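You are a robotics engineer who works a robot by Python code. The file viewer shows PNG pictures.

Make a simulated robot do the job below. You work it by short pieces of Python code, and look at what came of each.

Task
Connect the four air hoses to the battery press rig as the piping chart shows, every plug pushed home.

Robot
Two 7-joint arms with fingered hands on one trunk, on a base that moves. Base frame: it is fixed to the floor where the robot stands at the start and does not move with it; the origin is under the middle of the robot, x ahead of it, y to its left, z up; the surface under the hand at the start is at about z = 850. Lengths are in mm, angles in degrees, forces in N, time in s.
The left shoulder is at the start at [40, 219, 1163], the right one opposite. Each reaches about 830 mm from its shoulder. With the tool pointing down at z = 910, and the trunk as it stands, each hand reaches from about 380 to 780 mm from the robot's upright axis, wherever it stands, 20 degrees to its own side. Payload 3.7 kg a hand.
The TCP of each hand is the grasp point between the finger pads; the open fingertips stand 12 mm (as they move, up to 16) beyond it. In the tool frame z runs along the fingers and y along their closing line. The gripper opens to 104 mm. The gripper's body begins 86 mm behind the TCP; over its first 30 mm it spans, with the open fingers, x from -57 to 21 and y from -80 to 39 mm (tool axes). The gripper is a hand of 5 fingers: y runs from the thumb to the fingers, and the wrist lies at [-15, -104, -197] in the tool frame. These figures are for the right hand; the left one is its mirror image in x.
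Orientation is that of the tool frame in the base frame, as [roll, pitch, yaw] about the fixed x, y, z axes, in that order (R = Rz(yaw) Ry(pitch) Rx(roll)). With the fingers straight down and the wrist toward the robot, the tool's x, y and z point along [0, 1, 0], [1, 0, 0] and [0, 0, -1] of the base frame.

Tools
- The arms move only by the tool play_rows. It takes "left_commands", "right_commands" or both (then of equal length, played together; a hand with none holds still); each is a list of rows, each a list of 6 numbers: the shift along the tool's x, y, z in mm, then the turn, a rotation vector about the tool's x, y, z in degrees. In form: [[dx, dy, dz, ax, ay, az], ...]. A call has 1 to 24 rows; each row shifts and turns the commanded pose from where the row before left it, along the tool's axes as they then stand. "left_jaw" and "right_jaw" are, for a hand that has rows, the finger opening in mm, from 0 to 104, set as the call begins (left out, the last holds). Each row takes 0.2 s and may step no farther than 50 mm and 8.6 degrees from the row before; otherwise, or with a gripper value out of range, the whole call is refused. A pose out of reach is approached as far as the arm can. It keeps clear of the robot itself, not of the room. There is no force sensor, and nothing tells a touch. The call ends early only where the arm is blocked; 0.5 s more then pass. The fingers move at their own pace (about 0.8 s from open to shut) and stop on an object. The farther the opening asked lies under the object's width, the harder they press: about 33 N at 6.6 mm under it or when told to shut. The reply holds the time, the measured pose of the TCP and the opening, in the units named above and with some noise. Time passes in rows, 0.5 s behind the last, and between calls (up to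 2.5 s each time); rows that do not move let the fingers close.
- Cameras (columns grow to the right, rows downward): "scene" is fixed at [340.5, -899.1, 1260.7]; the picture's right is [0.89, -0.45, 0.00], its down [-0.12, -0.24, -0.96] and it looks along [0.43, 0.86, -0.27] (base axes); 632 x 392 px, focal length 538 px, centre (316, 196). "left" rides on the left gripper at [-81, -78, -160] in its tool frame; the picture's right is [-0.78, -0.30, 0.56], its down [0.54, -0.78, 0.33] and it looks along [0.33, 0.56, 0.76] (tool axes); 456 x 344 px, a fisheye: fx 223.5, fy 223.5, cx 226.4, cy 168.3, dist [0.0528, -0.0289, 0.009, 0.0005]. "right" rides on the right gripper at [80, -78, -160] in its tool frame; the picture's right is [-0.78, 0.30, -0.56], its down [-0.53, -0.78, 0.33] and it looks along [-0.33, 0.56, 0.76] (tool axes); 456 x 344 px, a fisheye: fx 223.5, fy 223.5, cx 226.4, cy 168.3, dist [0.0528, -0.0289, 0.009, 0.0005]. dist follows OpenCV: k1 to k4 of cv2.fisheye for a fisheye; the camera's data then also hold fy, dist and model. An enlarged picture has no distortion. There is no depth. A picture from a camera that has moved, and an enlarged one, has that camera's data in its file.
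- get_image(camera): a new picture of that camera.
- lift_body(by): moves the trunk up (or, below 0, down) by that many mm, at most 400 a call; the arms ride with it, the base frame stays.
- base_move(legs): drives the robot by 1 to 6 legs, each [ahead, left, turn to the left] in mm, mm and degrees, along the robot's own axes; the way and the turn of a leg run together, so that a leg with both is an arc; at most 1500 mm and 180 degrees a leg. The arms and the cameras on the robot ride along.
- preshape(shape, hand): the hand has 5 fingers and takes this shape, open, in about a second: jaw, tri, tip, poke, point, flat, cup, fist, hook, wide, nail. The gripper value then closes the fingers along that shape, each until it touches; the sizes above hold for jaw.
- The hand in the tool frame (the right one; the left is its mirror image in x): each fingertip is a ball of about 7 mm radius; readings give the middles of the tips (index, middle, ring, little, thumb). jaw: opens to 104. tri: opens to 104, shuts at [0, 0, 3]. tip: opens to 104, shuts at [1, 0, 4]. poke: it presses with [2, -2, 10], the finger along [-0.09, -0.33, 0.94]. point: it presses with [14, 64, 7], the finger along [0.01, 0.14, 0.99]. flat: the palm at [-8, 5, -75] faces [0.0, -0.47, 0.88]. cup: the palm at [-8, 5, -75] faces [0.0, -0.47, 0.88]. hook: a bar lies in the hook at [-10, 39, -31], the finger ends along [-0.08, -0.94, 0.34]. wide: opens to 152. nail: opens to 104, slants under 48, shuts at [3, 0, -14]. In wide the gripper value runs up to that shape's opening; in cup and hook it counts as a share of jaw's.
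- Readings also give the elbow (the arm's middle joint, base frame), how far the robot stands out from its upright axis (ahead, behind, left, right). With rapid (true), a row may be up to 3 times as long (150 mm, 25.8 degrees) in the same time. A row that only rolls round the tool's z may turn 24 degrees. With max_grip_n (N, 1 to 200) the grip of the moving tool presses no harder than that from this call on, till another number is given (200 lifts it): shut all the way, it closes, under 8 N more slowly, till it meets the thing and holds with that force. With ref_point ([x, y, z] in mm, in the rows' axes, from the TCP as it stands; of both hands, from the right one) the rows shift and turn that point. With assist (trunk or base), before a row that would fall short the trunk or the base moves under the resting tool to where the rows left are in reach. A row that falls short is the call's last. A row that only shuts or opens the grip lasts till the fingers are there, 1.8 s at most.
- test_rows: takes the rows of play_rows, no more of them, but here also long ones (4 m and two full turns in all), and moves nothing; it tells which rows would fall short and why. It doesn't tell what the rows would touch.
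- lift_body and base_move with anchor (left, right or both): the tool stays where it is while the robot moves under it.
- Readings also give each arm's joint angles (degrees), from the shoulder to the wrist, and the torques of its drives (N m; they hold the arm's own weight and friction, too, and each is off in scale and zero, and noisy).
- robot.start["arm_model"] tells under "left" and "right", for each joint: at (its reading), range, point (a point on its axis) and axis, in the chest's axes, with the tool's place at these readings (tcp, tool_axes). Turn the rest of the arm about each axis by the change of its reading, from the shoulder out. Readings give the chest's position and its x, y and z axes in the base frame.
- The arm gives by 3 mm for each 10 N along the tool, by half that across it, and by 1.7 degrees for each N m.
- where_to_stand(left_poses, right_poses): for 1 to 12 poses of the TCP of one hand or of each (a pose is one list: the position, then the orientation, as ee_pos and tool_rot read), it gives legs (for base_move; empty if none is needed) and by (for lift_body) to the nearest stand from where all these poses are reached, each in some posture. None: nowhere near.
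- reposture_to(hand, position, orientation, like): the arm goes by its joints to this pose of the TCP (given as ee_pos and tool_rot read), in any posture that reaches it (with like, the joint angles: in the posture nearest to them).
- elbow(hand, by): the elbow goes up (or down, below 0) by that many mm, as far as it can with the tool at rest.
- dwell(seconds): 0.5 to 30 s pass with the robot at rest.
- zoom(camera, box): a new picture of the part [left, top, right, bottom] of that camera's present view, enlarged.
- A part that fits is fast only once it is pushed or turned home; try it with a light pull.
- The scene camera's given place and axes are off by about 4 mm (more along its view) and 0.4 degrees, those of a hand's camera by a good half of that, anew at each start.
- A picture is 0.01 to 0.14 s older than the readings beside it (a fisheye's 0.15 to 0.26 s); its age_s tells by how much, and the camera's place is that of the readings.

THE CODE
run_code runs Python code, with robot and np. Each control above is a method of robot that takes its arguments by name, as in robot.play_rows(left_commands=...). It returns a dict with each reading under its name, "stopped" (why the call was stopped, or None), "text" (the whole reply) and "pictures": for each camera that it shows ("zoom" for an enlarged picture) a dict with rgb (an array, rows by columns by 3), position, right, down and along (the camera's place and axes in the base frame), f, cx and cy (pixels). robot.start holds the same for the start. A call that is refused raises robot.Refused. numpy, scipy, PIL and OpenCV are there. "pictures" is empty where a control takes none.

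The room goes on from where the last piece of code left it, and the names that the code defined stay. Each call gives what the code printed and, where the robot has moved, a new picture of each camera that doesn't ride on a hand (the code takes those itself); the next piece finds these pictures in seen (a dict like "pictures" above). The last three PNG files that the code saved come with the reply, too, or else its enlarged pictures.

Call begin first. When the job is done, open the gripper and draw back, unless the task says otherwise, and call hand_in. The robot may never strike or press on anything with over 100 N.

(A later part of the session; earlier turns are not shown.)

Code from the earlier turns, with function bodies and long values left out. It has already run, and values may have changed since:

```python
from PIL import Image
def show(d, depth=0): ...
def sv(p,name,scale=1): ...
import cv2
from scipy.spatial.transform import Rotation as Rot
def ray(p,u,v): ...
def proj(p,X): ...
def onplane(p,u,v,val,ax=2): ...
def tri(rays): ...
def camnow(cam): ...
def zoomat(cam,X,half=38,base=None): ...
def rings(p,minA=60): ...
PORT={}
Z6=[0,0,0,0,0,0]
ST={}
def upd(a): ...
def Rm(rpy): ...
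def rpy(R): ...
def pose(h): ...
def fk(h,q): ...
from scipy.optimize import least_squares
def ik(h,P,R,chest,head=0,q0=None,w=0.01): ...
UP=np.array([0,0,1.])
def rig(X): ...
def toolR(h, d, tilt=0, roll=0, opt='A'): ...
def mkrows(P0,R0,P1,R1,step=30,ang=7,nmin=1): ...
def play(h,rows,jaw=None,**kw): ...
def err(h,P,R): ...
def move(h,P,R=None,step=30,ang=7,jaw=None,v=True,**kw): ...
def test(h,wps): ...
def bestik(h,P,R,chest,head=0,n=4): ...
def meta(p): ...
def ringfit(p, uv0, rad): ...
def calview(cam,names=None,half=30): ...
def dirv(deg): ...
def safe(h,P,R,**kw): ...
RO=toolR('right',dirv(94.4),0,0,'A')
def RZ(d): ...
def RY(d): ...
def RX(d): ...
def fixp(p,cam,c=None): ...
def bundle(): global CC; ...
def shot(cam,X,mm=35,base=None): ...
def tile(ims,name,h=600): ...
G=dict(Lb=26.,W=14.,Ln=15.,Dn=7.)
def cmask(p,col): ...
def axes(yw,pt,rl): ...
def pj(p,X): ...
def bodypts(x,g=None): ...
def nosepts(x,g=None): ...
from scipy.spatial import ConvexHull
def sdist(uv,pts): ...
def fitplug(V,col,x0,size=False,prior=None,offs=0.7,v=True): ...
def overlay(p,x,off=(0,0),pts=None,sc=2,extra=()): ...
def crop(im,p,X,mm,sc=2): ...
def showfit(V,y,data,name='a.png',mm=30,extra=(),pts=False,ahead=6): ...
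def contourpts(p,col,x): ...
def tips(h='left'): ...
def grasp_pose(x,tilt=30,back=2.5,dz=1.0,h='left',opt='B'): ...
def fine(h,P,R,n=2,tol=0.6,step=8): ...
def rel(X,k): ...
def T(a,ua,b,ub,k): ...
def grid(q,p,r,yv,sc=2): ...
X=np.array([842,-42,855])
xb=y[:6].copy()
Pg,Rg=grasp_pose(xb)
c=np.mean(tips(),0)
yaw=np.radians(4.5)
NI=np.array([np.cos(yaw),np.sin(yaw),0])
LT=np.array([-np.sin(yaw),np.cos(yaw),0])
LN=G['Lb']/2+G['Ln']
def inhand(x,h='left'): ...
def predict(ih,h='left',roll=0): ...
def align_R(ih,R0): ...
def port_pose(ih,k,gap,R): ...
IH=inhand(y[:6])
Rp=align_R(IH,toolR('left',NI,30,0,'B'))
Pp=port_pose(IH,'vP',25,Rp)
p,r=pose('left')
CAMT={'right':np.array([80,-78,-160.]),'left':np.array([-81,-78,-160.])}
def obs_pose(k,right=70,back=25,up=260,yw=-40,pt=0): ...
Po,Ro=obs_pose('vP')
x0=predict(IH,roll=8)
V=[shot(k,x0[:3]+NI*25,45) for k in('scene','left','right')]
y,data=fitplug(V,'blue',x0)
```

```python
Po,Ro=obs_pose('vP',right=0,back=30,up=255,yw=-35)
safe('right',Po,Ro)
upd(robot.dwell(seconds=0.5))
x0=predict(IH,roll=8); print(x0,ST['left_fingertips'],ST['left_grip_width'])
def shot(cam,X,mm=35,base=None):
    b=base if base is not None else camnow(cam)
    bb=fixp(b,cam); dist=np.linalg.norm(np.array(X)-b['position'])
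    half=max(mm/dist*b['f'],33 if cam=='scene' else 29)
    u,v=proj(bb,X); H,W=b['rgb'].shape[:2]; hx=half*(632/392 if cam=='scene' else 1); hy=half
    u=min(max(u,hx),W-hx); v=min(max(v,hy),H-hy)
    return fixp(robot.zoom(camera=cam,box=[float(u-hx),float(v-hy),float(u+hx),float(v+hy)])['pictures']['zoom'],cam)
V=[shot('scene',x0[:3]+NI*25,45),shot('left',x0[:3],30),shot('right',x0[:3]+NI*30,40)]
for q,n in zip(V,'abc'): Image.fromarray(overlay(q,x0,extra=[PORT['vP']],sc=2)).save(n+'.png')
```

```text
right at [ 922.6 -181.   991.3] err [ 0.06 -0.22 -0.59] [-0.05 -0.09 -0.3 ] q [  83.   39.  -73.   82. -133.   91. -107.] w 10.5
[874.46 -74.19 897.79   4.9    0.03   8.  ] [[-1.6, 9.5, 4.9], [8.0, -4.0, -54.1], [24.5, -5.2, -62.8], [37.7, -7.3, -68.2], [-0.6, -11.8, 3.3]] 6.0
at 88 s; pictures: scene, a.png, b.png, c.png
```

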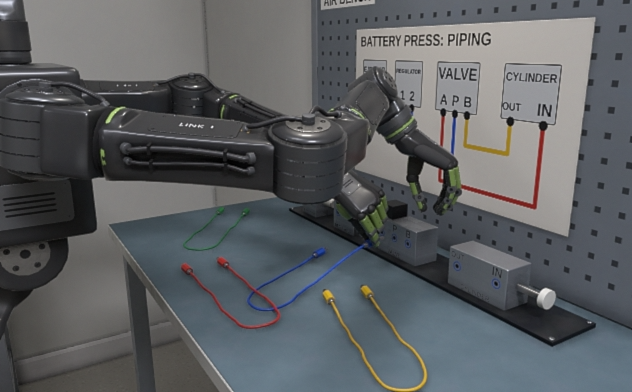

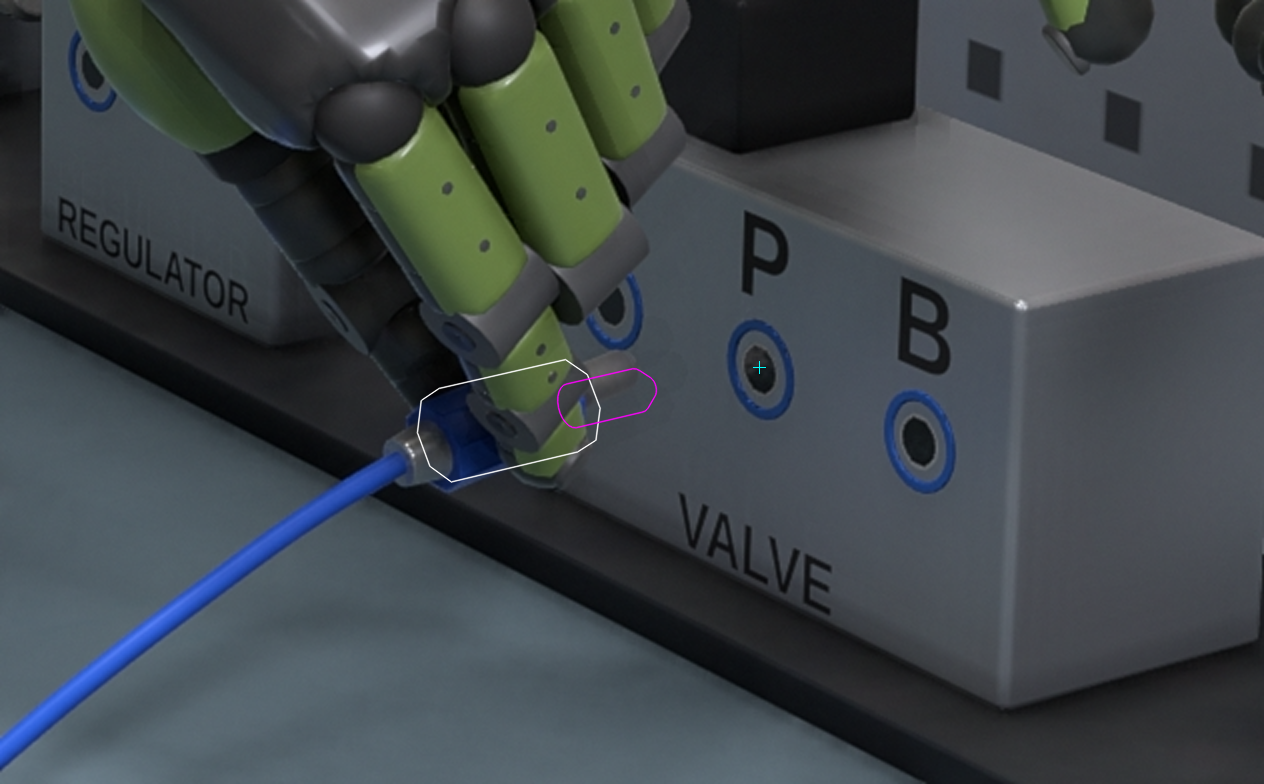

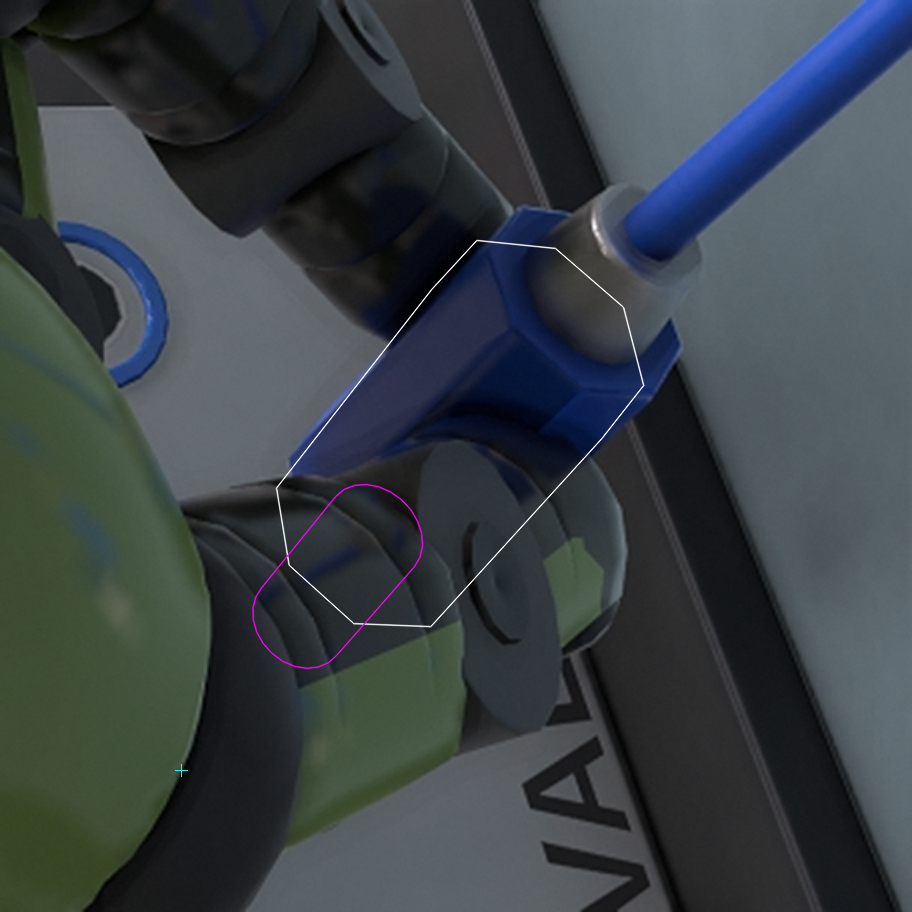

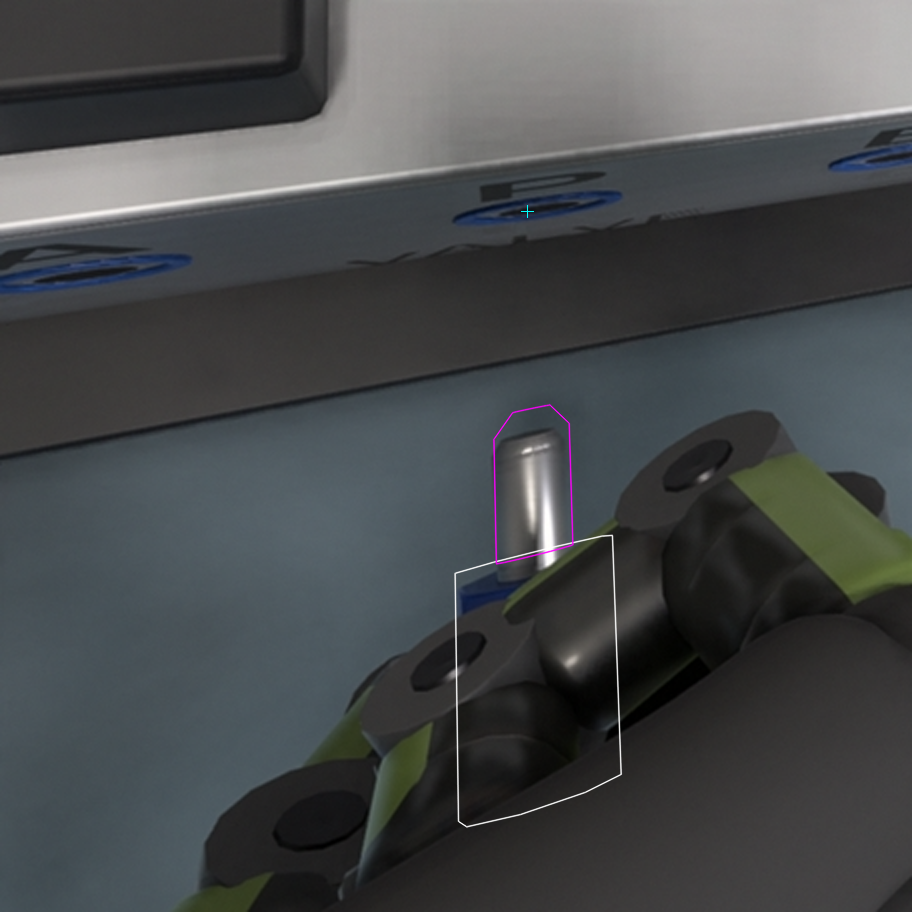

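```python
G.update(Dn=6.7,Ln=16.,ch=1.6,cr=1.3)
from scipy.ndimage import map_coordinates
def grads(p,s=1.0):
    im=cv2.GaussianBlur(p['rgb'].astype(np.float32),(0,0),s)
    im=np.sqrt(im)*12
    return cv2.Sobel(im,cv2.CV_32F,1,0)/8,cv2.Sobel(im,cv2.CV_32F,0,1)/8
def escore(g,uv,n,cap=6):
    c=[uv[...,1]-0.5,uv[...,0]-0.5]
    e=0;t=0
    for ch in range(3):
        gx=map_coordinates(g[0][...,ch],c,order=1,mode='nearest'); gy=map_coordinates(g[1][...,ch],c,order=1,mode='nearest')
        e=e+(gx*n[...,0]+gy*n[...,1])**2; t=t+(gx*n[...,1]-gy*n[...,0])**2
    v=np.maximum(np.sqrt(e/3)-0.7*np.sqrt(t/3),0)
    return cap*np.tanh(v/cap)
def ppm_at(p,X): return p['f']/((X-p['position'])@p['along'])
def blueness(p):
    im=cv2.GaussianBlur(p['rgb'].astype(np.float32),(0,0),0.7)
    return np.clip((im[...,2]-im[...,0])/(im.sum(2)/3+25)-0.35,0,0.5)
def port_offset(p,ks,rng_mm=2.5):
    # image shift (px) that lays the modelled rings on the seen ones
    t=np.radians(np.arange(0,360,6)); bl=blueness(p); pts=[];neg=[]
    for k in ks:
        ring=np.outer(np.cos(t),LT)+np.outer(np.sin(t),UP)
        pts+= [pj(p,PORT[k]+ring*r) for r in (6.1,6.9)]; neg+=[pj(p,PORT[k]+ring*r) for r in (4.9,8.2)]
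    pts=np.concatenate(pts);neg=np.concatenate(neg); ppm=ppm_at(p,PORT[ks[0]]); best=np.zeros(2)
    for span,n in ((rng_mm,21),(0.3,13)):
        o=np.stack(np.meshgrid(*[np.linspace(-span,span,n)*ppm]*2),-1).reshape(-1,2)+best
        def val(q): 
            u=q[None]+o[:,None]-0.5; return map_coordinates(bl,[u[...,1],u[...,0]],order=1).mean(1)
        s=val(pts)-val(neg); best=o[s.argmax()]
    return best,s.max(),ppm
def shifted(p,o):
    q=dict(p); q['cx']=p['cx']+o[0]; q['cy']=p['cy']+o[1]; return q
def hullsamples(uv,step):
    h=uv[ConvexHull(uv).vertices]; P=[];N=[]
    L=np.linalg.norm(np.roll(h,-1,0)-h,axis=1); cum=np.r_[0,np.cumsum(L)]
    s=np.arange(0,cum[-1],step); i=np.searchsorted(cum,s,'right')-1
    d=(np.roll(h,-1,0)-h)/np.maximum(L,1e-9)[:,None]
    return h[i]+d[i]*(s-cum[i])[:,None],np.c_[d[i,1],-d[i,0]]
def nose_outline(p,x,vis=9):
    ppm=ppm_at(p,x[:3]); P,N=hullsamples(pj(p,nosepts(x)),ppm*0.3); a=axes(*x[3:6])[0]
    t0_,t1=pj(p,np.array([x[:3]+a*(LN-vis),x[:3]+a*LN])); d=(t1-t0_)/np.linalg.norm(t1-t0_)
    k=(P-t0_)@d>0
    return P[k],N[k],ppm
def find_nose(p,x,span=4,vis=9):
    g=grads(p); P,N,ppm=nose_outline(p,x,vis); best=np.zeros(2)
    for sp,n in ((span,int(span*10)+1),(0.25,11)):
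        o=np.stack(np.meshgrid(*[np.linspace(-sp,sp,n)*ppm]*2),-1).reshape(-1,2)+best
        s=escore(g,P[None]+o[:,None],N[None]).mean(1); best=o[s.argmax()]
    a=axes(*x[3:6])[0]
    return pj(p,np.array([x[:3]+a*LN]))[0]+best,s.max()
def bodycontour(p,col,x,tol=4):
    m=cmask(p,col); ppm=ppm_at(p,x[:3])
    cs,_=cv2.findContours(m,cv2.RETR_EXTERNAL,cv2.CHAIN_APPROX_NONE)
    cs=[c for c in cs if cv2.contourArea(c)>ppm**2*6]
    if not cs: return np.zeros((0,2)),ppm
    pts=np.concatenate([c_[:,0] for c_ in cs]).astype(float)+0.5
    pts=pts[sdist(pj(p,bodypts(x)),pts)<tol*ppm]
    # drop the hose
    a=axes(*x[3:6])[0]; hs=pj(p,x[:3]-np.outer(np.linspace(G['Lb']/2+6,G['Lb']/2+25,20),a))
    k=np.linalg.norm(pts[:,None]-hs[None],axis=2).min(1)>3.2*ppm
    return pts[k][::2],ppm
def fit_held(V,col,x0,tipuv,wb=(0.5,1,0),v=True):
    x=np.array(x0,float); data=[bodycontour(p,col,x) if w else (np.zeros((0,2)),1) for p,w in zip(V,wb)]
    n=len(V); y=np.r_[x,np.zeros(2*n)]
    so=np.repeat([1.0 if p['cam']=='left' else 0.05 for p in V],2)
    def f(y,sc):
        out=[]; a=axes(*y[3:6])[0]
        for i,(p,(pts,ppm)) in enumerate(zip(V,data)):
            if len(pts):
                d=(sdist(pj(p,bodypts(y[:6]))+y[6+2*i:8+2*i]*ppm,pts)+0.4)/ppm
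                s=np.where(d>0,sc*1.5,sc)
                out.append(np.sign(d)*np.sqrt(np.log1p((d/s)**2))*s/sc*np.sqrt(20/ppm)*0.5*wb[i])
            if tipuv[i] is not None:
                T=y[:3]+a*LN; out.append((pj(p,T[None])[0]-tipuv[i])/ppm_at(p,T)/0.12)
        out+=[y[6:]/so,(y[:6]-x)/[4,4,4,8,8,12]]
        return np.concatenate(out)
    for sc in (1.0,0.4,0.2): y=least_squares(f,y,args=(sc,),max_nfev=20).x
    a=axes(*y[3:6])[0]
    if v: print('plug',y[:6],'offs',y[6:])
    return y,data
NEAR={'eP':['eP'],'r1':['r1'],'r2':['r2'],'vA':['vA'],'vP':['vP'],'vB':['vB'],'OUT':['OUT'],'IN':['IN']}
def look(k,col,x0,V=None,span=4,vis=(8,9),man={},ref=None,name='a.png'):
    if V is None:
        V=[shot('scene',x0[:3]+NI*25,45),shot('left',x0[:3],30),shot('right',x0[:3]+NI*30,40)]
    raw=V; V=list(V); tu=[None]*3
    for i,vs in ((0,vis[0]),(2,vis[1])):
        o,s,ppm=port_offset(V[i],(ref or {}).get(i,NEAR[k])); 
        if s>0.03: V[i]=shifted(V[i],o)
        tu[i],sn=find_nose(V[i],x0,span,vs)
        print(V[i]['cam'],'port off mm',o/ppm,'score %.2f nose %.1f'%(s,sn))
    for i in man: tu[i]=man[i]
    y,data=fit_held(V,col,x0,tu)
    for i,vs in ((0,vis[0]),(2,vis[1])):
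        if i not in man: tu[i],sn=find_nose(V[i],y[:6],1.0,vs)
    y,data=fit_held(V,col,y[:6],tu)
    T=y[:3]+axes(*y[3:6])[0]*LN
    print('tip rel port (in,left,up)',rel(T,k),'yaw err %.1f pitch %.1f'%(y[3]-4.5,y[4]))
    ims=[crop(overlay(p,y[:6],y[6+2*i:8+2*i],None,3,[PORT[k]]),p,y[:3]+NI*(0 if i==1 else 20),22 if i==1 else 33,3) for i,p in enumerate(V)]
    tile(ims,name,540)
    return y[:6],raw
xh,raw=look('vP','blue',x0,V)
```

```text
scene port off mm [0.7  1.65] score 0.10 nose 1.3
right port off mm [ 1.65 -0.4 ] score 0.08 nose 2.9
plug [871.35 -74.01 899.7    9.04   5.14   4.26] offs [ 0.   -0.02  2.09 -0.21  0.    0.  ]
plug [871.58 -74.23 900.07  10.39   6.06   3.59] offs [-0.01 -0.01  2.58 -0.04  0.    0.  ]
tip rel port (in,left,up) [-26.24   2.84   6.21] yaw err 5.9 pitch 6.1
at 88 s; pictures: a.png
```

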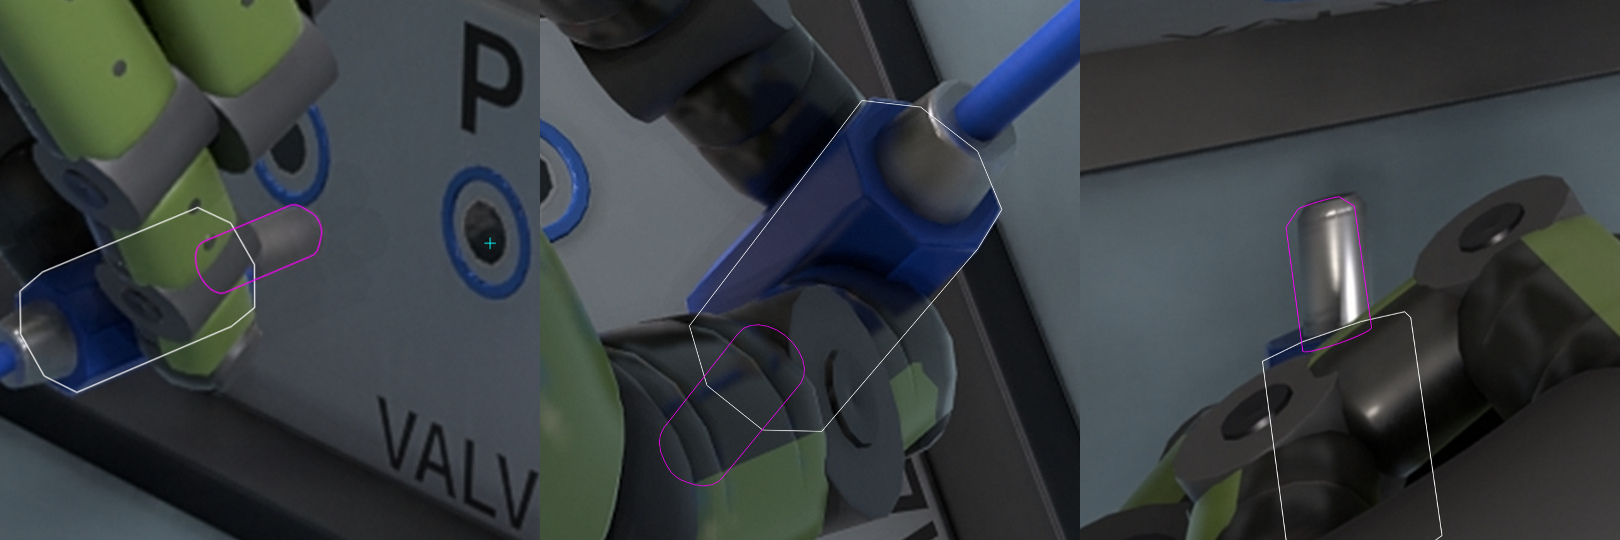

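```python
def port_offset(p,ks,rng_mm=2.5):
    t=np.radians(np.arange(0,360,6)); bl=blueness(p); pts=[];neg=[]
    for k in ks:
        ring=np.outer(np.cos(t),LT)+np.outer(np.sin(t),UP)
        pts+= [pj(p,PORT[k]+ring*r) for r in (6.7,7.6)]; neg+=[pj(p,PORT[k]+ring*r) for r in (5.6,8.7)]
    pts=np.concatenate(pts);neg=np.concatenate(neg); ppm=ppm_at(p,PORT[ks[0]]); best=np.zeros(2)
    for span,n in ((rng_mm,21),(0.3,13)):
        o=np.stack(np.meshgrid(*[np.linspace(-span,span,n)*ppm]*2),-1).reshape(-1,2)+best
        def val(q): 
            u=q[None]+o[:,None]-0.5; return map_coordinates(bl,[u[...,1],u[...,0]],order=1).mean(1)
        s=val(pts)-val(neg); best=o[s.argmax()]
    return best,s.max(),ppm
def cmask(p,col):
    hsv=cv2.cvtColor(cv2.GaussianBlur(p['rgb'],(0,0),0.8),cv2.COLOR_RGB2HSV).astype(float)
    H,S,Vv=hsv[...,0]*2,hsv[...,1]/255,hsv[...,2]
    hc,hw,s0={'blue':(230,17,.36),'red':(0,18,.36),'yellow':(46,12,.38),'green':(137,24,.38)}[col]
    dh=np.abs((H-hc+180)%360-180)
    return ((dh<hw)&(S>s0)&(Vv>48)).astype(np.uint8)
def nose_edges(p,x,vis,sr=0.8):
    g=grads(p); P,N,ppm=nose_outline(p,x,vis); t=np.linspace(-sr,sr,17)*ppm
    s=escore(g,P[:,None]+N[:,None]*t[None,:,None],np.repeat(N[:,None],17,1),cap=20)*np.exp(-(t/ppm/sr)**2*0.7)
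    j=s.argmax(1); k=s.max(1)>0.6
    return (P+N*t[j][:,None])[k]
def fit_held(V,col,x0,tipuv,edges=None,wb=(0.6,1,0.3),v=True,xp=None):
    x=np.array(x0,float); data=[bodycontour(p,col,x) if w else (np.zeros((0,2)),1) for p,w in zip(V,wb)]
    n=len(V); y=np.r_[x,np.zeros(2*n)]; xp=x if xp is None else xp
    so=np.repeat([0.7 if p['cam']=='left' else 0.03 for p in V],2)
    def f(y,sc):
        out=[]; a=axes(*y[3:6])[0]; bp=bodypts(y[:6]); npn=nosepts(y[:6])
        for i,(p,(pts,ppm)) in enumerate(zip(V,data)):
            if len(pts):
                d=(sdist(pj(p,bp)+y[6+2*i:8+2*i]*ppm,pts)+0.2)/ppm
                s=np.where(d>0,sc*1.5,sc)
                out.append(np.sign(d)*np.sqrt(np.log1p((d/s)**2))*s/sc*np.sqrt(20/ppm)*0.5*wb[i])
            if tipuv[i] is not None:
                T=y[:3]+a*LN; out.append((pj(p,T[None])[0]-tipuv[i])/ppm_at(p,T)/(0.12 if edges is None else 0.5))
            if edges is not None and edges[i] is not None and len(edges[i]):
                d=sdist(pj(p,npn),edges[i])/ppm_at(p,x[:3])
                out.append(np.sign(d)*np.sqrt(np.log1p((d/0.2)**2))*0.8)
        out+=[y[6:]/so,(y[:6]-xp)/[4,4,4,8,8,12]]
        return np.concatenate(out)
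    for sc in ((1.0,0.4,0.2) if edges is None else (0.25,)): y=least_squares(f,y,args=(sc,),max_nfev=20).x
    if v: print('plug',y[:6],'offs',y[6:])
    return y,data
def look(k,col,x0,V=None,span=4,vis=(8,11),man={},ref=None,name='a.png'):
    if V is None:
        V=[shot('scene',x0[:3]+NI*25,45),shot('left',x0[:3],30),shot('right',x0[:3]+NI*30,40)]
    raw=V; V=list(V); tu=[None]*3
    for i,vs in ((0,vis[0]),(2,vis[1])):
        o,s,ppm=port_offset(V[i],(ref or {}).get(i,NEAR[k])); 
        if s>0.03: V[i]=shifted(V[i],o)
        tu[i],sn=find_nose(V[i],x0,span,min(vs,8))
        print(V[i]['cam'],'port off mm',o/ppm,'score %.2f nose %.1f'%(s,sn),end=' | ')
    for i in man: tu[i]=man[i]
    y,data=fit_held(V,col,x0,tu,v=False)
    for it in range(2):
        ed=[nose_edges(V[0],y[:6],vis[0]),None,nose_edges(V[2],y[:6],vis[1])]
        y,data=fit_held(V,col,y[:6],tu,ed,v=it==1,xp=x0)
    T=y[:3]+axes(*y[3:6])[0]*LN
    print('tip rel port (in,left,up)',rel(T,k),'yaw err %.1f pitch %.1f'%(y[3]-4.5,y[4]))
    ims=[crop(overlay(p,y[:6],y[6+2*i:8+2*i],None,3,[PORT[k]]),p,y[:3]+NI*(0 if i==1 else 24),22 if i==1 else 36,3) for i,p in enumerate(V)]
    tile(ims,name,540)
    return y[:6],raw
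xh,raw=look('vP','blue',x0,raw)
```

```text
scene port off mm [0.15 0.35] score 0.30 nose 1.8 | right port off mm [ 1.75 -0.45] score 0.13 nose 2.9 | plug [871.93 -73.66 897.89   7.42   8.4    7.55] offs [ 0.   -0.    0.3  -1.16  0.   -0.  ]
tip rel port (in,left,up) [-25.88   1.9    5.2 ] yaw err 2.9 pitch 8.4
at 88 s; pictures: a.png
```

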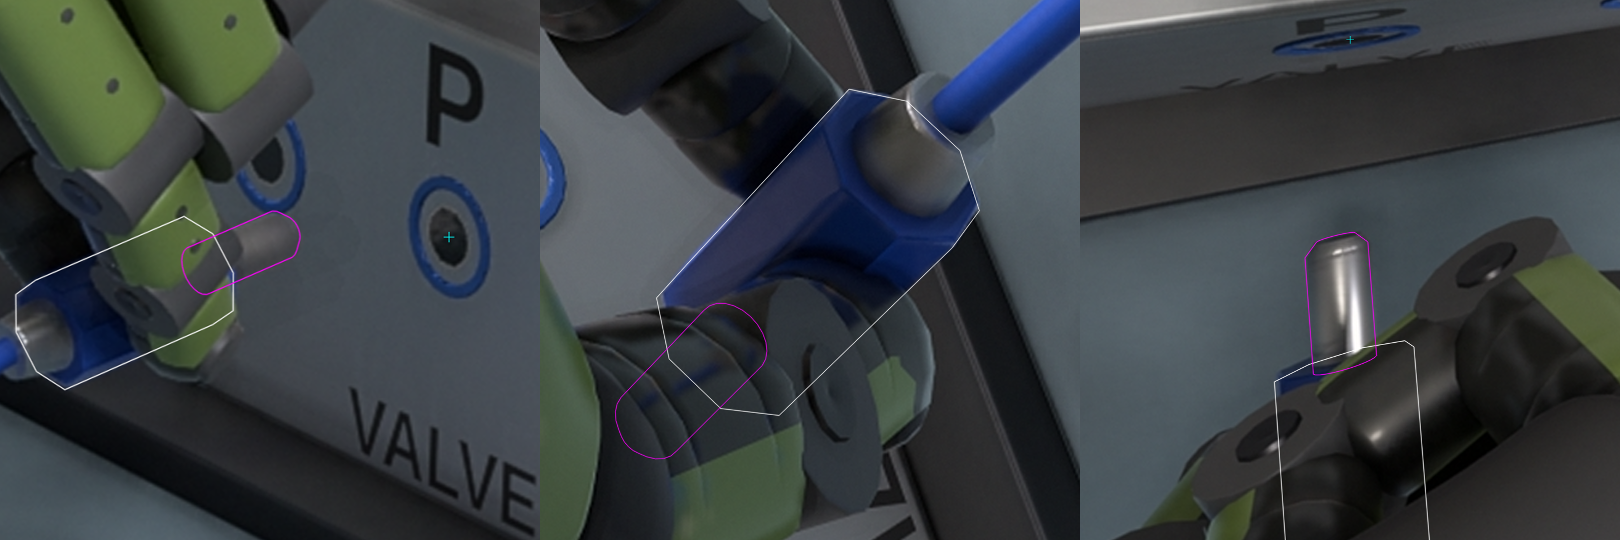

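```python
def correct(k,xh,gap,gain=1.0,h='left',step=6,lat=0,up=0):
    ih=inhand(xh,h); p,r=pose(h)
    R=align_R(ih,r)
    if gain!=1: R=Rot.from_rotvec(Rot.from_matrix(R@r.T).as_rotvec()*gain).as_matrix()@r
    P=PORT[k]-NI*gap+LT*lat+UP*up-R@(ih[0]+ih[1]*LN)
    move(h,P,R,step=step,ang=3); return ih
play('left',[Z6]*2,jaw=0,max_grip_n=12)
IH=correct('vP',xh,10)
print(ST['left_fingertips'],ST['left_grip_width'])
xh,raw=look('vP','blue',predict(IH,roll=xh[5]))
```

```text
left at [886.5 -74.6 903. ] err [-0.54  0.5  -1.66] [ 0.04  0.1  -0.28] q [ 83.  -7. -93.  45. 102. -44. -55.] w 6.5
[[-1.2, 11.2, 4.3], [8.0, -2.0, -57.3], [25.1, -4.1, -63.7], [36.8, -6.0, -69.0], [-0.7, -11.3, 3.2]] 6.5
scene port off mm [0.15 0.4 ] score 0.26 nose 1.2 | right port off mm [ 1.7  -0.55] score 0.10 nose 1.2 | plug [889.07 -72.49 896.73   3.    -0.46   4.73] offs [-0.01  0.    1.98 -0.81  0.    0.  ]
tip rel port (in,left,up) [-8.36 -0.47 -0.39] yaw err -1.5 pitch -0.5
at 90 s; pictures: scene, a.png
```

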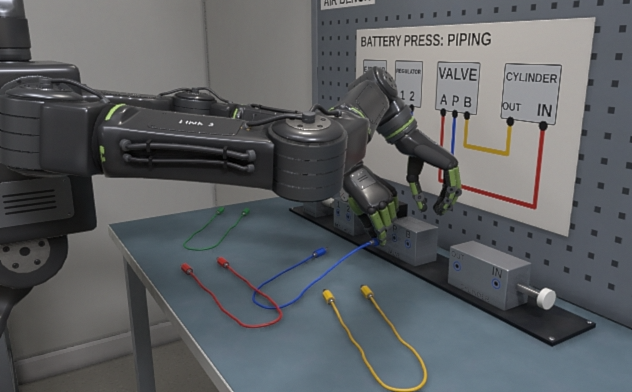

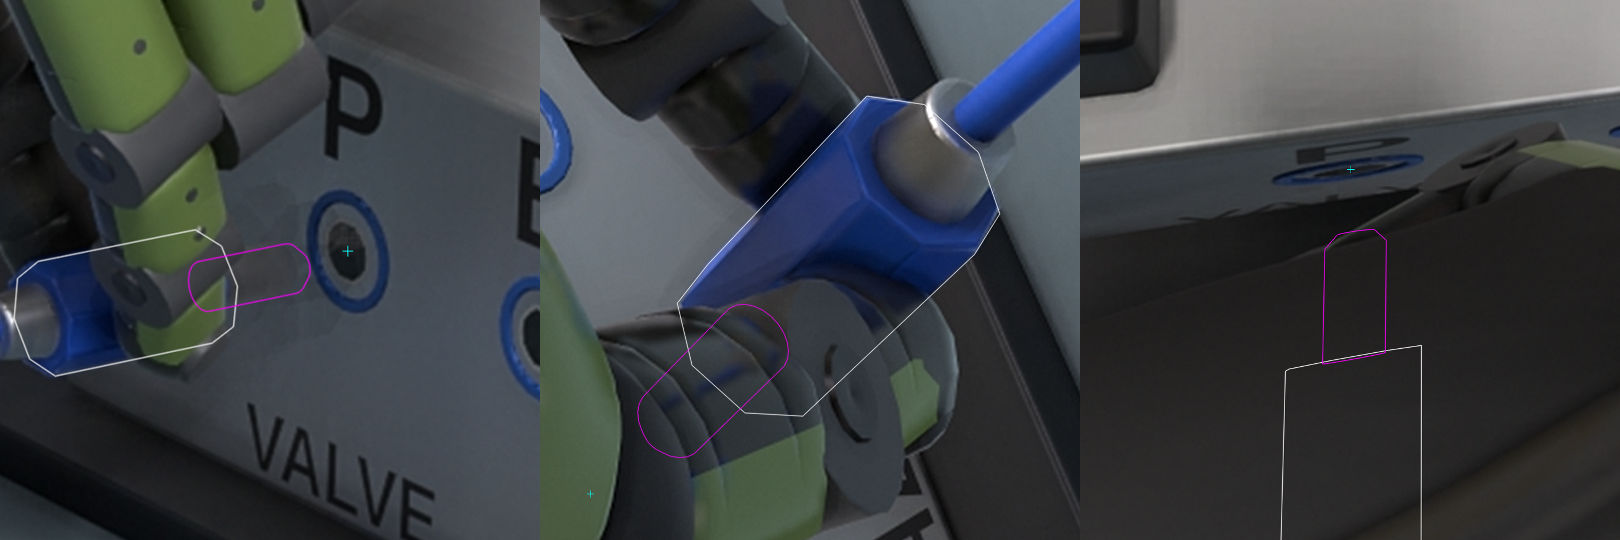

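```python
x0=predict(IH,roll=7); print('pred',x0,rel(x0[:3]+axes(*x0[3:6])[0]*LN,'vP'))
Po,Ro=obs_pose('vP',right=0,back=-22,up=265,yw=-50); print(Po)
safe('right',Po,Ro)
upd(robot.dwell(seconds=0.5))
x0=predict(IH,roll=7)
raw=[shot('scene',x0[:3]+NI*25,45),shot('left',x0[:3],30),shot('right',x0[:3]+NI*30,50)]
tile([crop(overlay(p,x0,sc=3,extra=[PORT['vP']]),p,x0[:3]+NI*(0 if i==1 else 24),22 if i==1 else 36,3) for i,p in enumerate(raw)],'a.png',540)
```

```text
pred [886.91 -72.39 895.23   4.22  -0.09   7.  ] [-10.5    0.4   -1.71]
[ 945.38 -179.83 1001.89]
right at [ 946.1 -179.  1003.4] err [0.72 0.83 1.51] [ 0.07  0.21 -0.  ] q [  86.   30.  -74.   68. -136.   97.  -99.] w 10.5
at 91 s; pictures: scene, a.png
```

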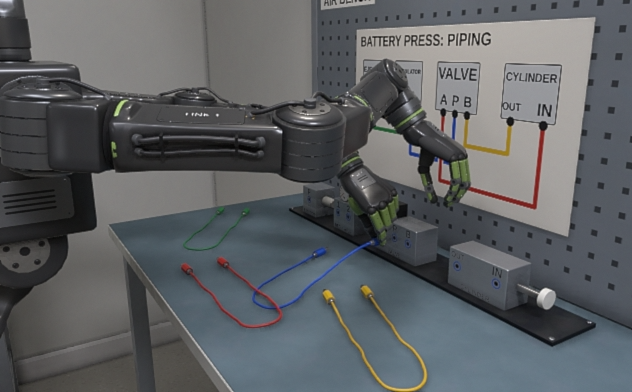

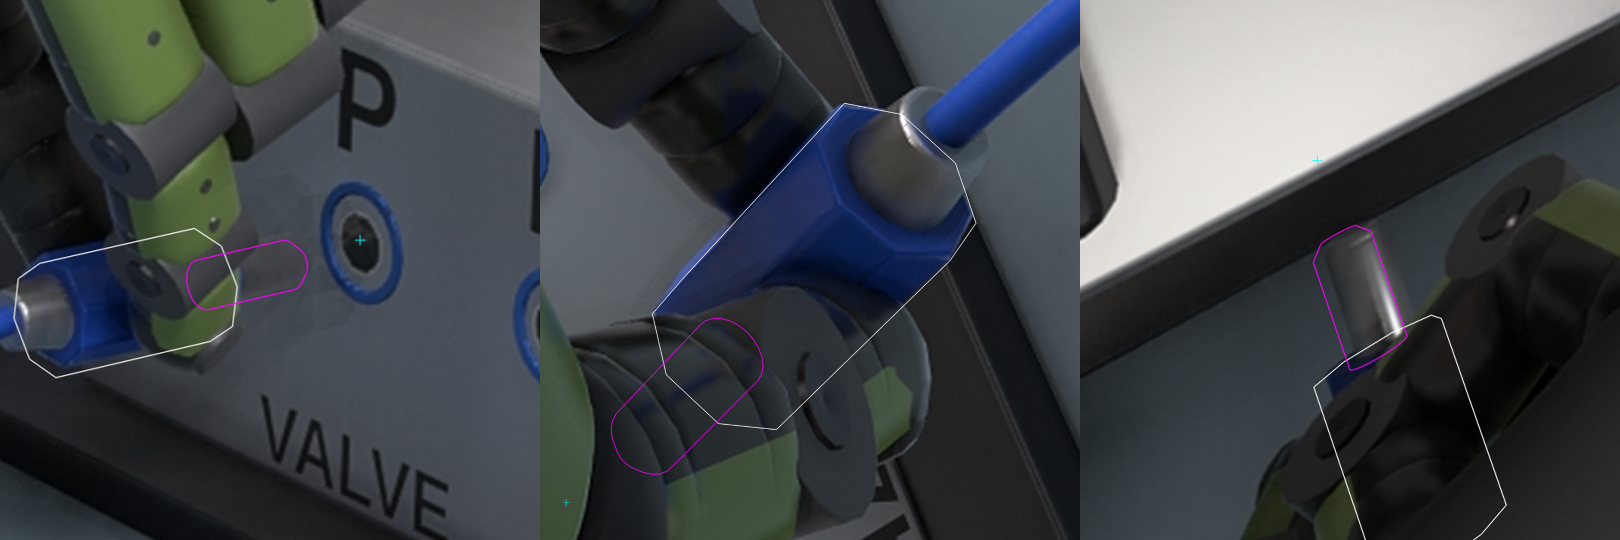

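```python
def look(k,col,x0,V=None,span=3,vis=(8,11),man={},ref=None,name='a.png',fixoff={},notip=()):
    if V is None:
        V=[shot('scene',x0[:3]+NI*25,45),shot('left',x0[:3],30),shot('right',x0[:3]+NI*30,40)]
    raw=V; V=list(V); tu=[None]*3
    for i,vs in ((0,vis[0]),(2,vis[1])):
        o,s,ppm=port_offset(V[i],(ref or {}).get(i,NEAR[k]))
        if i in fixoff: o=np.array(fixoff[i])*ppm; s=9
        if s>0.03: V[i]=shifted(V[i],o)
        tu[i],sn=find_nose(V[i],x0,span,min(vs,8))
        print(V[i]['cam'],'port off mm',o/ppm,'score %.2f nose %.1f'%(s,sn),end=' | ')
    for i in man: tu[i]=man[i]
    for i in notip: tu[i]=None
    y,data=fit_held(V,col,x0,tu,v=False)
    for it in range(2):
        ed=[nose_edges(V[0],y[:6],vis[0]),None,nose_edges(V[2],y[:6],vis[1])]
        for i in notip: ed[i]=None
        y,data=fit_held(V,col,y[:6],tu,ed,v=it==1,xp=x0)
    T=y[:3]+axes(*y[3:6])[0]*LN
    print('tip rel port (in,left,up)',rel(T,k),'yaw err %.1f pitch %.1f'%(y[3]-4.5,y[4]))
    ims=[crop(overlay(p,y[:6],y[6+2*i:8+2*i],None,3,[PORT[k]]),p,y[:3]+NI*(0 if i==1 else 24),22 if i==1 else 36,3) for i,p in enumerate(V)]
    tile(ims,name,540)
    return y[:6],raw
xh,raw=look('vP','blue',x0,raw,fixoff={2:(1.7,-0.5)})
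q=shot('right',PORT['vP']-LT*25,55); qq=shifted(q,np.array([1.7,-0.5])*ppm_at(q,PORT['vP']))
Image.fromarray(overlay(qq,xh,sc=2,extra=[PORT['vA']+NI*0.87+LT*l_+UP*29.27 for l_ in (-100.6,-80,-60,-40,-20)])).save('b.png')
```

```text
scene port off mm [0.15 0.3 ] score 0.31 nose 1.1 | right port off mm [ 1.7 -0.5] score 9.00 nose 3.0 | plug [887.78 -72.05 896.73   4.36   0.53   5.92] offs [ 0.01 -0.    0.9  -0.56  0.    0.  ]
tip rel port (in,left,up) [-9.61  0.75  0.11] yaw err -0.1 pitch 0.5
at 91 s; pictures: a.png, b.png
```

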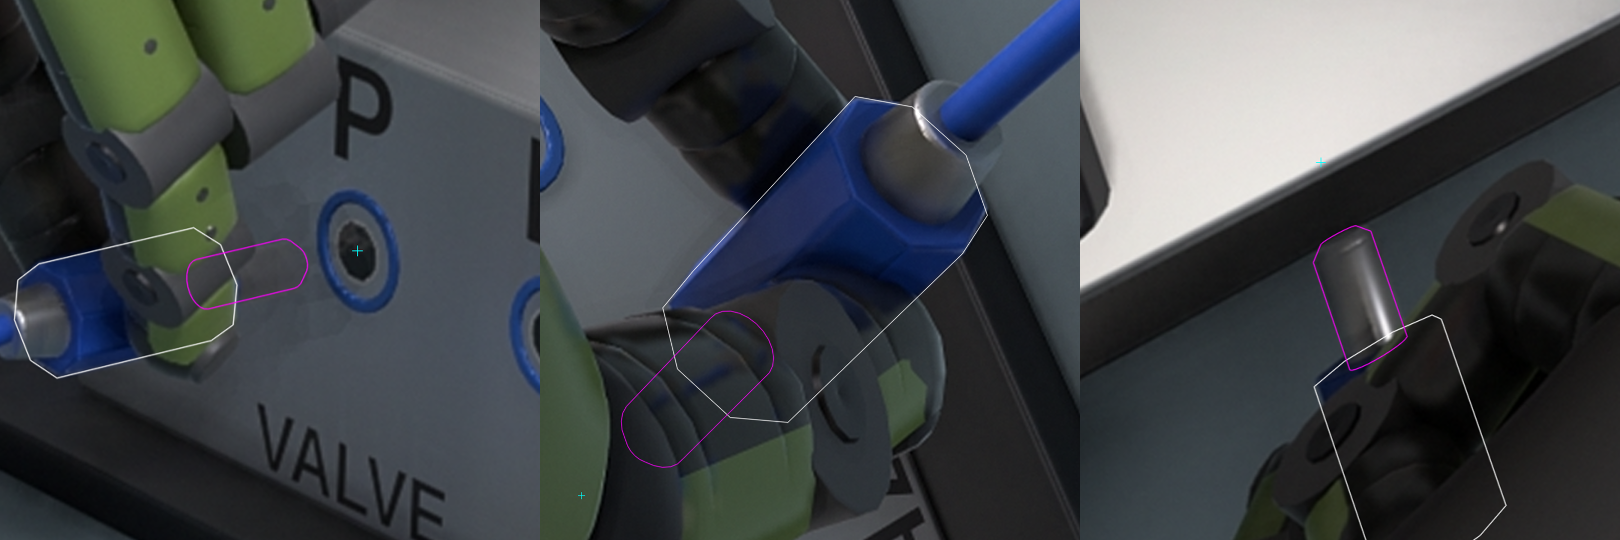

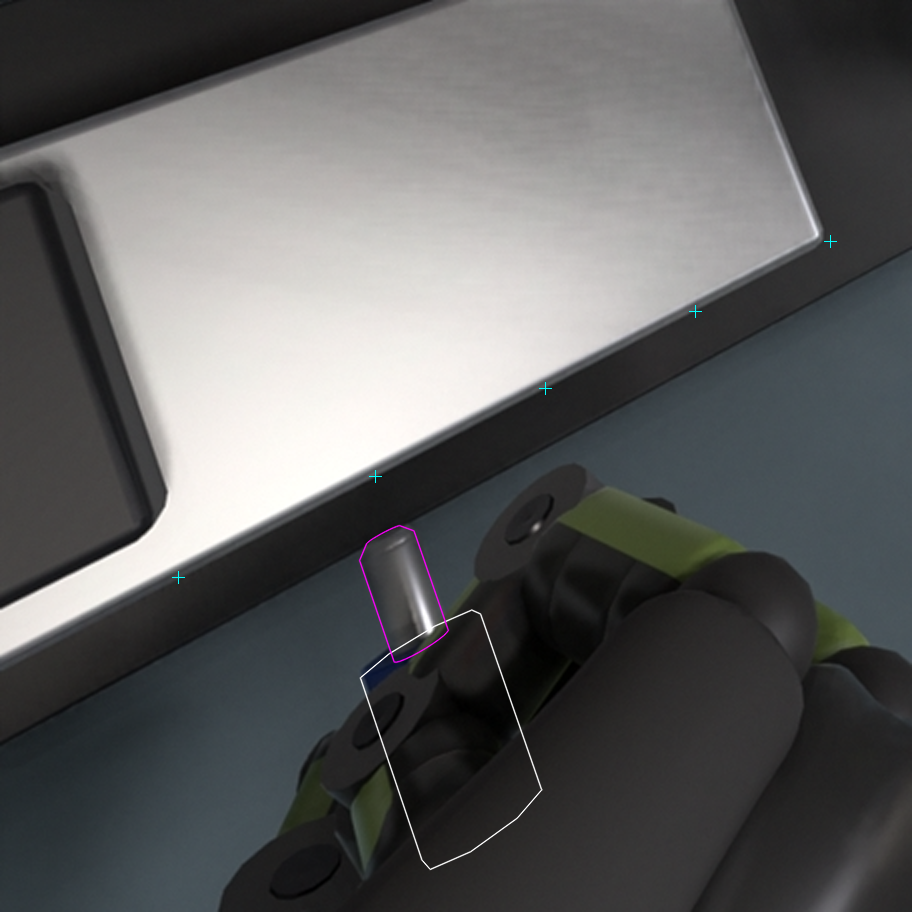

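```python
def shift(h,d,step=3,**kw):
    p,r=pose(h); a=play(h,mkrows(p,r,p+np.array(d,float),r,step),**kw)
    p2,_=pose(h); dd=p2-p
    print('moved (in,left,up)',np.array([dd@NI,dd@LT,dd[2]]),'w',ST[h+'_grip_width'],'tips',ST[h+'_fingertips'][0],ST[h+'_fingertips'][4]); return a
def peek(k,x0,name='a.png',cams=('scene','left','right'),ov=True):
    raw=[shot(c,x0[:3]+(0 if c=='left' else 15)*NI,30 if c=='left' else 42) for c in cams]
    tile([crop(overlay(p,x0,sc=3,extra=[PORT[k]]) if ov else cv2.resize(p['rgb'],None,fx=3,fy=3,interpolation=cv2.INTER_CUBIC),p,x0[:3]+NI*(0 if p['cam']=='left' else 12),24 if p['cam']=='left' else 36,3) for p in raw],name,540)
    print('pred tip',rel(x0[:3]+axes(*x0[3:6])[0]*LN,k)); return raw
IH=inhand(xh)
shift('left',NI*15-UP*0.3)
raw=peek('vP',predict(IH,roll=6))
```

```text
moved (in,left,up) [13.75 -1.18 -1.8 ] w 7.6 tips [-1.2, 11.2, 4.3] [-0.7, -11.3, 3.2]
pred tip [ 4.13 -0.41 -1.75]
at 93 s; pictures: scene, a.png
```

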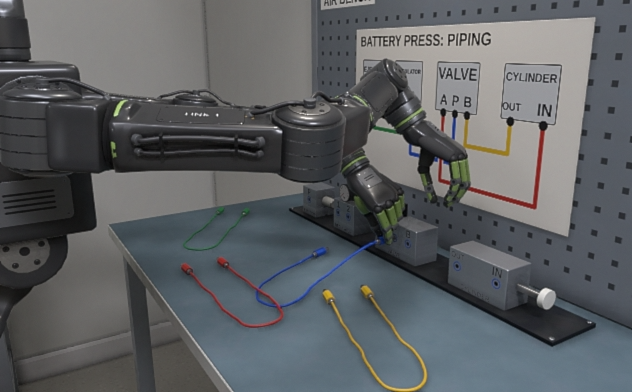

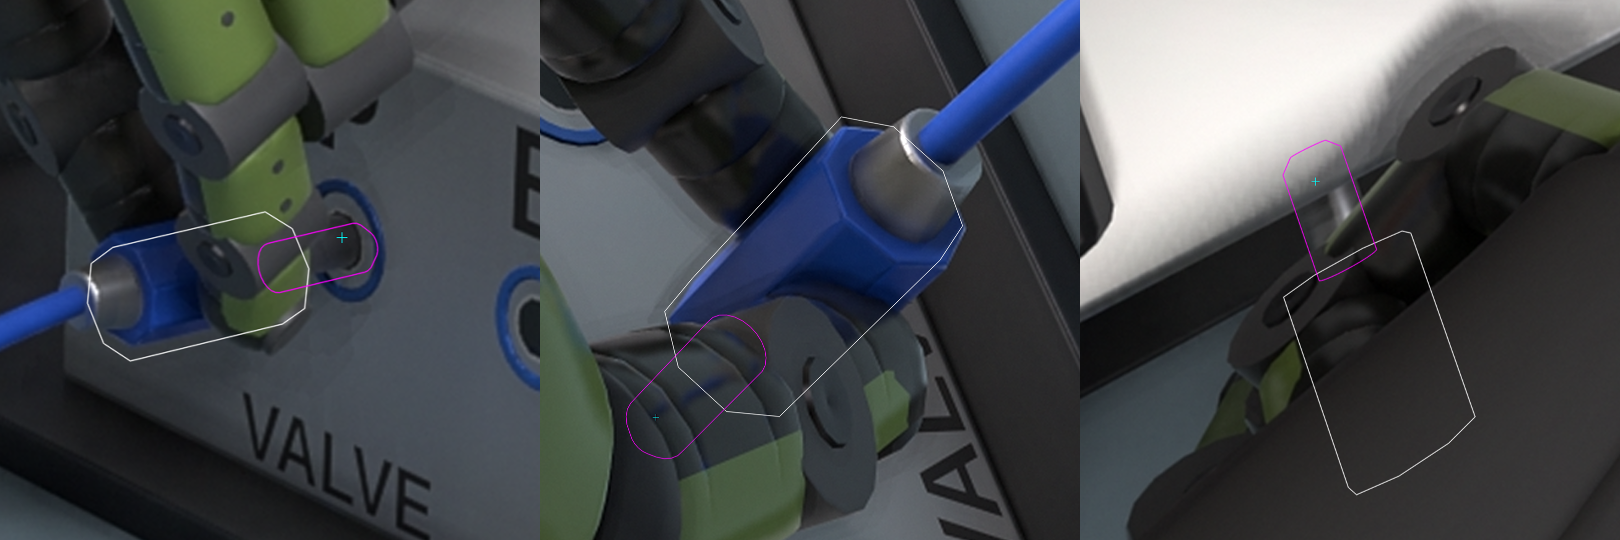

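```python
shift('left',NI*8+UP*0.7,step=2)
print(ST['left_joint torques'])
raw=peek('vP',predict(IH,roll=6))
```

```text
moved (in,left,up) [ 8.31 -1.46  2.4 ] w 6.1 tips [-3.4, 9.5, 3.7] [-1.6, -11.0, 2.7]
[22.46, 0.25, 3.64, -0.99, -0.15, 1.75, -0.11]
pred tip [12.43 -1.87  0.6 ]
at 95 s; pictures: scene, a.png
```

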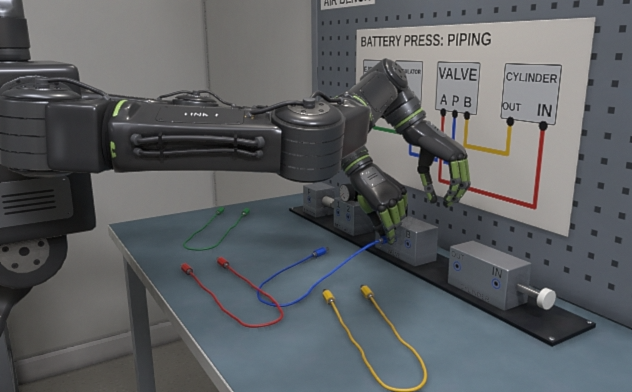

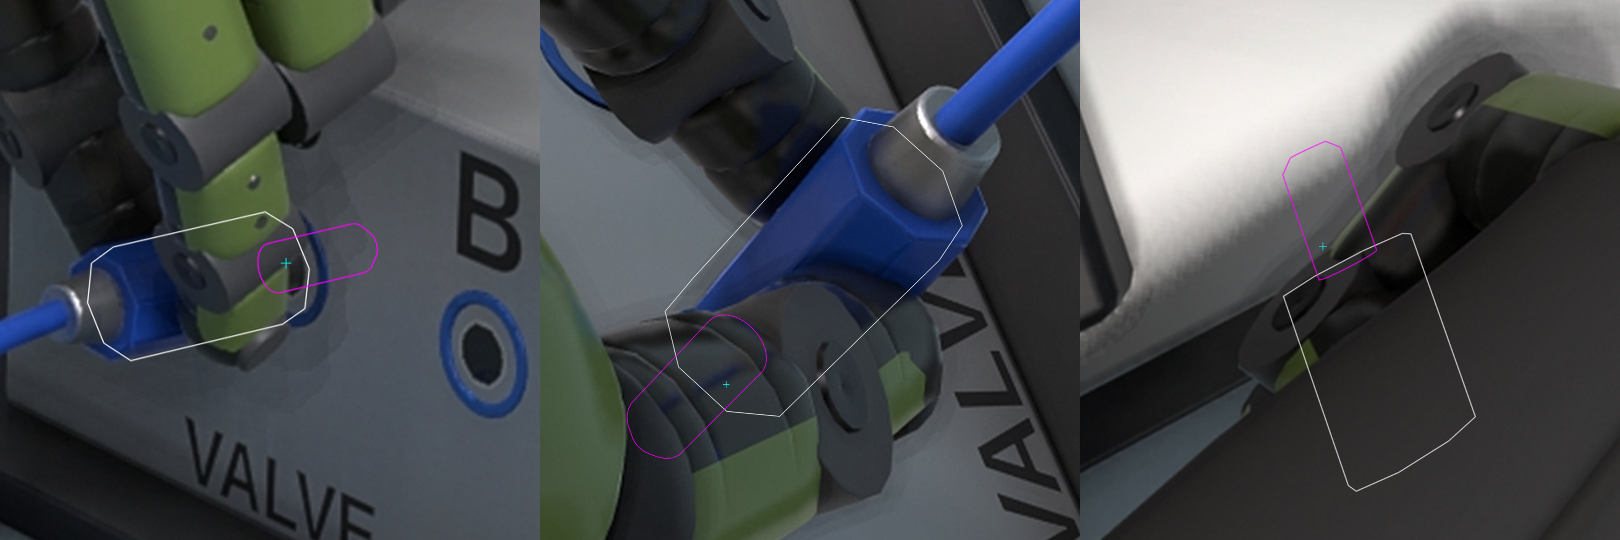

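```python
def depth(k,col,d0,cams=('scene',),name='a.png',show=True,V=None):
    X=PORT[k]+NI*(d0-LN)
    V=V or [shot(c,X,40) for c in cams]; V=list(V)
    if V[0]['cam']=='scene': V[0]=shifted(V[0],np.array(SOFF.get(k,(0.15,0.35)))*ppm_at(V[0],X))
    def mk(z):
        a=axes(4.5+z[1],z[2],0)[0]
        return np.r_[PORT[k]+NI*4+a*(z[0]-4-LN),4.5+z[1],z[2],z[3]]
    data=[bodycontour(p,col,mk([d0,0,0,0]),5) for p in V]
    def f(z,sc):
        out=[]; bp=bodypts(mk(z))
        for i,(p,(pts,ppm)) in enumerate(zip(V,data)):
            if len(pts)==0: continue
            d=(sdist(pj(p,bp)+z[4+2*i:6+2*i]*ppm,pts)+0.2)/ppm; s=np.where(d>0,sc*2,sc)
            out.append(np.sign(d)*np.sqrt(np.log1p((d/s)**2))*s/sc*np.sqrt(20/ppm)*0.5)
        return np.concatenate(out+[z[1:3]/[1.0,2.5],z[4:]/np.repeat([0.05 if p['cam']=='scene' else 1 for p in V],2),[(z[0]-d0)/10]])
    best=None
    for rl in (0,22):
        z=np.r_[d0,0,0,rl,np.zeros(2*len(V))]
        for sc in (1,0.4,0.2): s=least_squares(f,z,args=(sc,),max_nfev=15); z=s.x
        if best is None or s.cost<best[0]: best=(s.cost,z)
    z=best[1]; x=mk(z); print(k,'depth %.2f yaw %.1f pitch %.1f roll %.0f'%tuple(z[:4]),z[4:])
    if show: tile([crop(overlay(p,x,z[4+2*i:6+2*i],None,3,[PORT[k]]),p,x[:3],30,3) for i,p in enumerate(V)],name,540)
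    return z[0]
SOFF={}
depth('vP','blue',10,('scene','left'),'b.png')
shift('left',NI*7,step=2,jaw=0,max_grip_n=25)
print(ST['left_joint torques'])
depth('vP','blue',14,('scene','left'))
```

```text
vP depth 15.39 yaw 0.6 pitch -1.1 roll 6 [ 0.03  0.04  3.44 -3.83]
moved (in,left,up) [ 1.39 -0.21  0.5 ] w 5.0 tips [-2.4, 8.3, 3.8] [-4.1, -10.0, 1.4]
[24.43, 2.32, 3.18, -2.49, -0.72, 4.52, -0.34]
vP depth 14.70 yaw 3.8 pitch -0.9 roll 7 [ 0.03  0.06  2.84 -3.67]
at 96 s; pictures: scene, b.png, a.png
```

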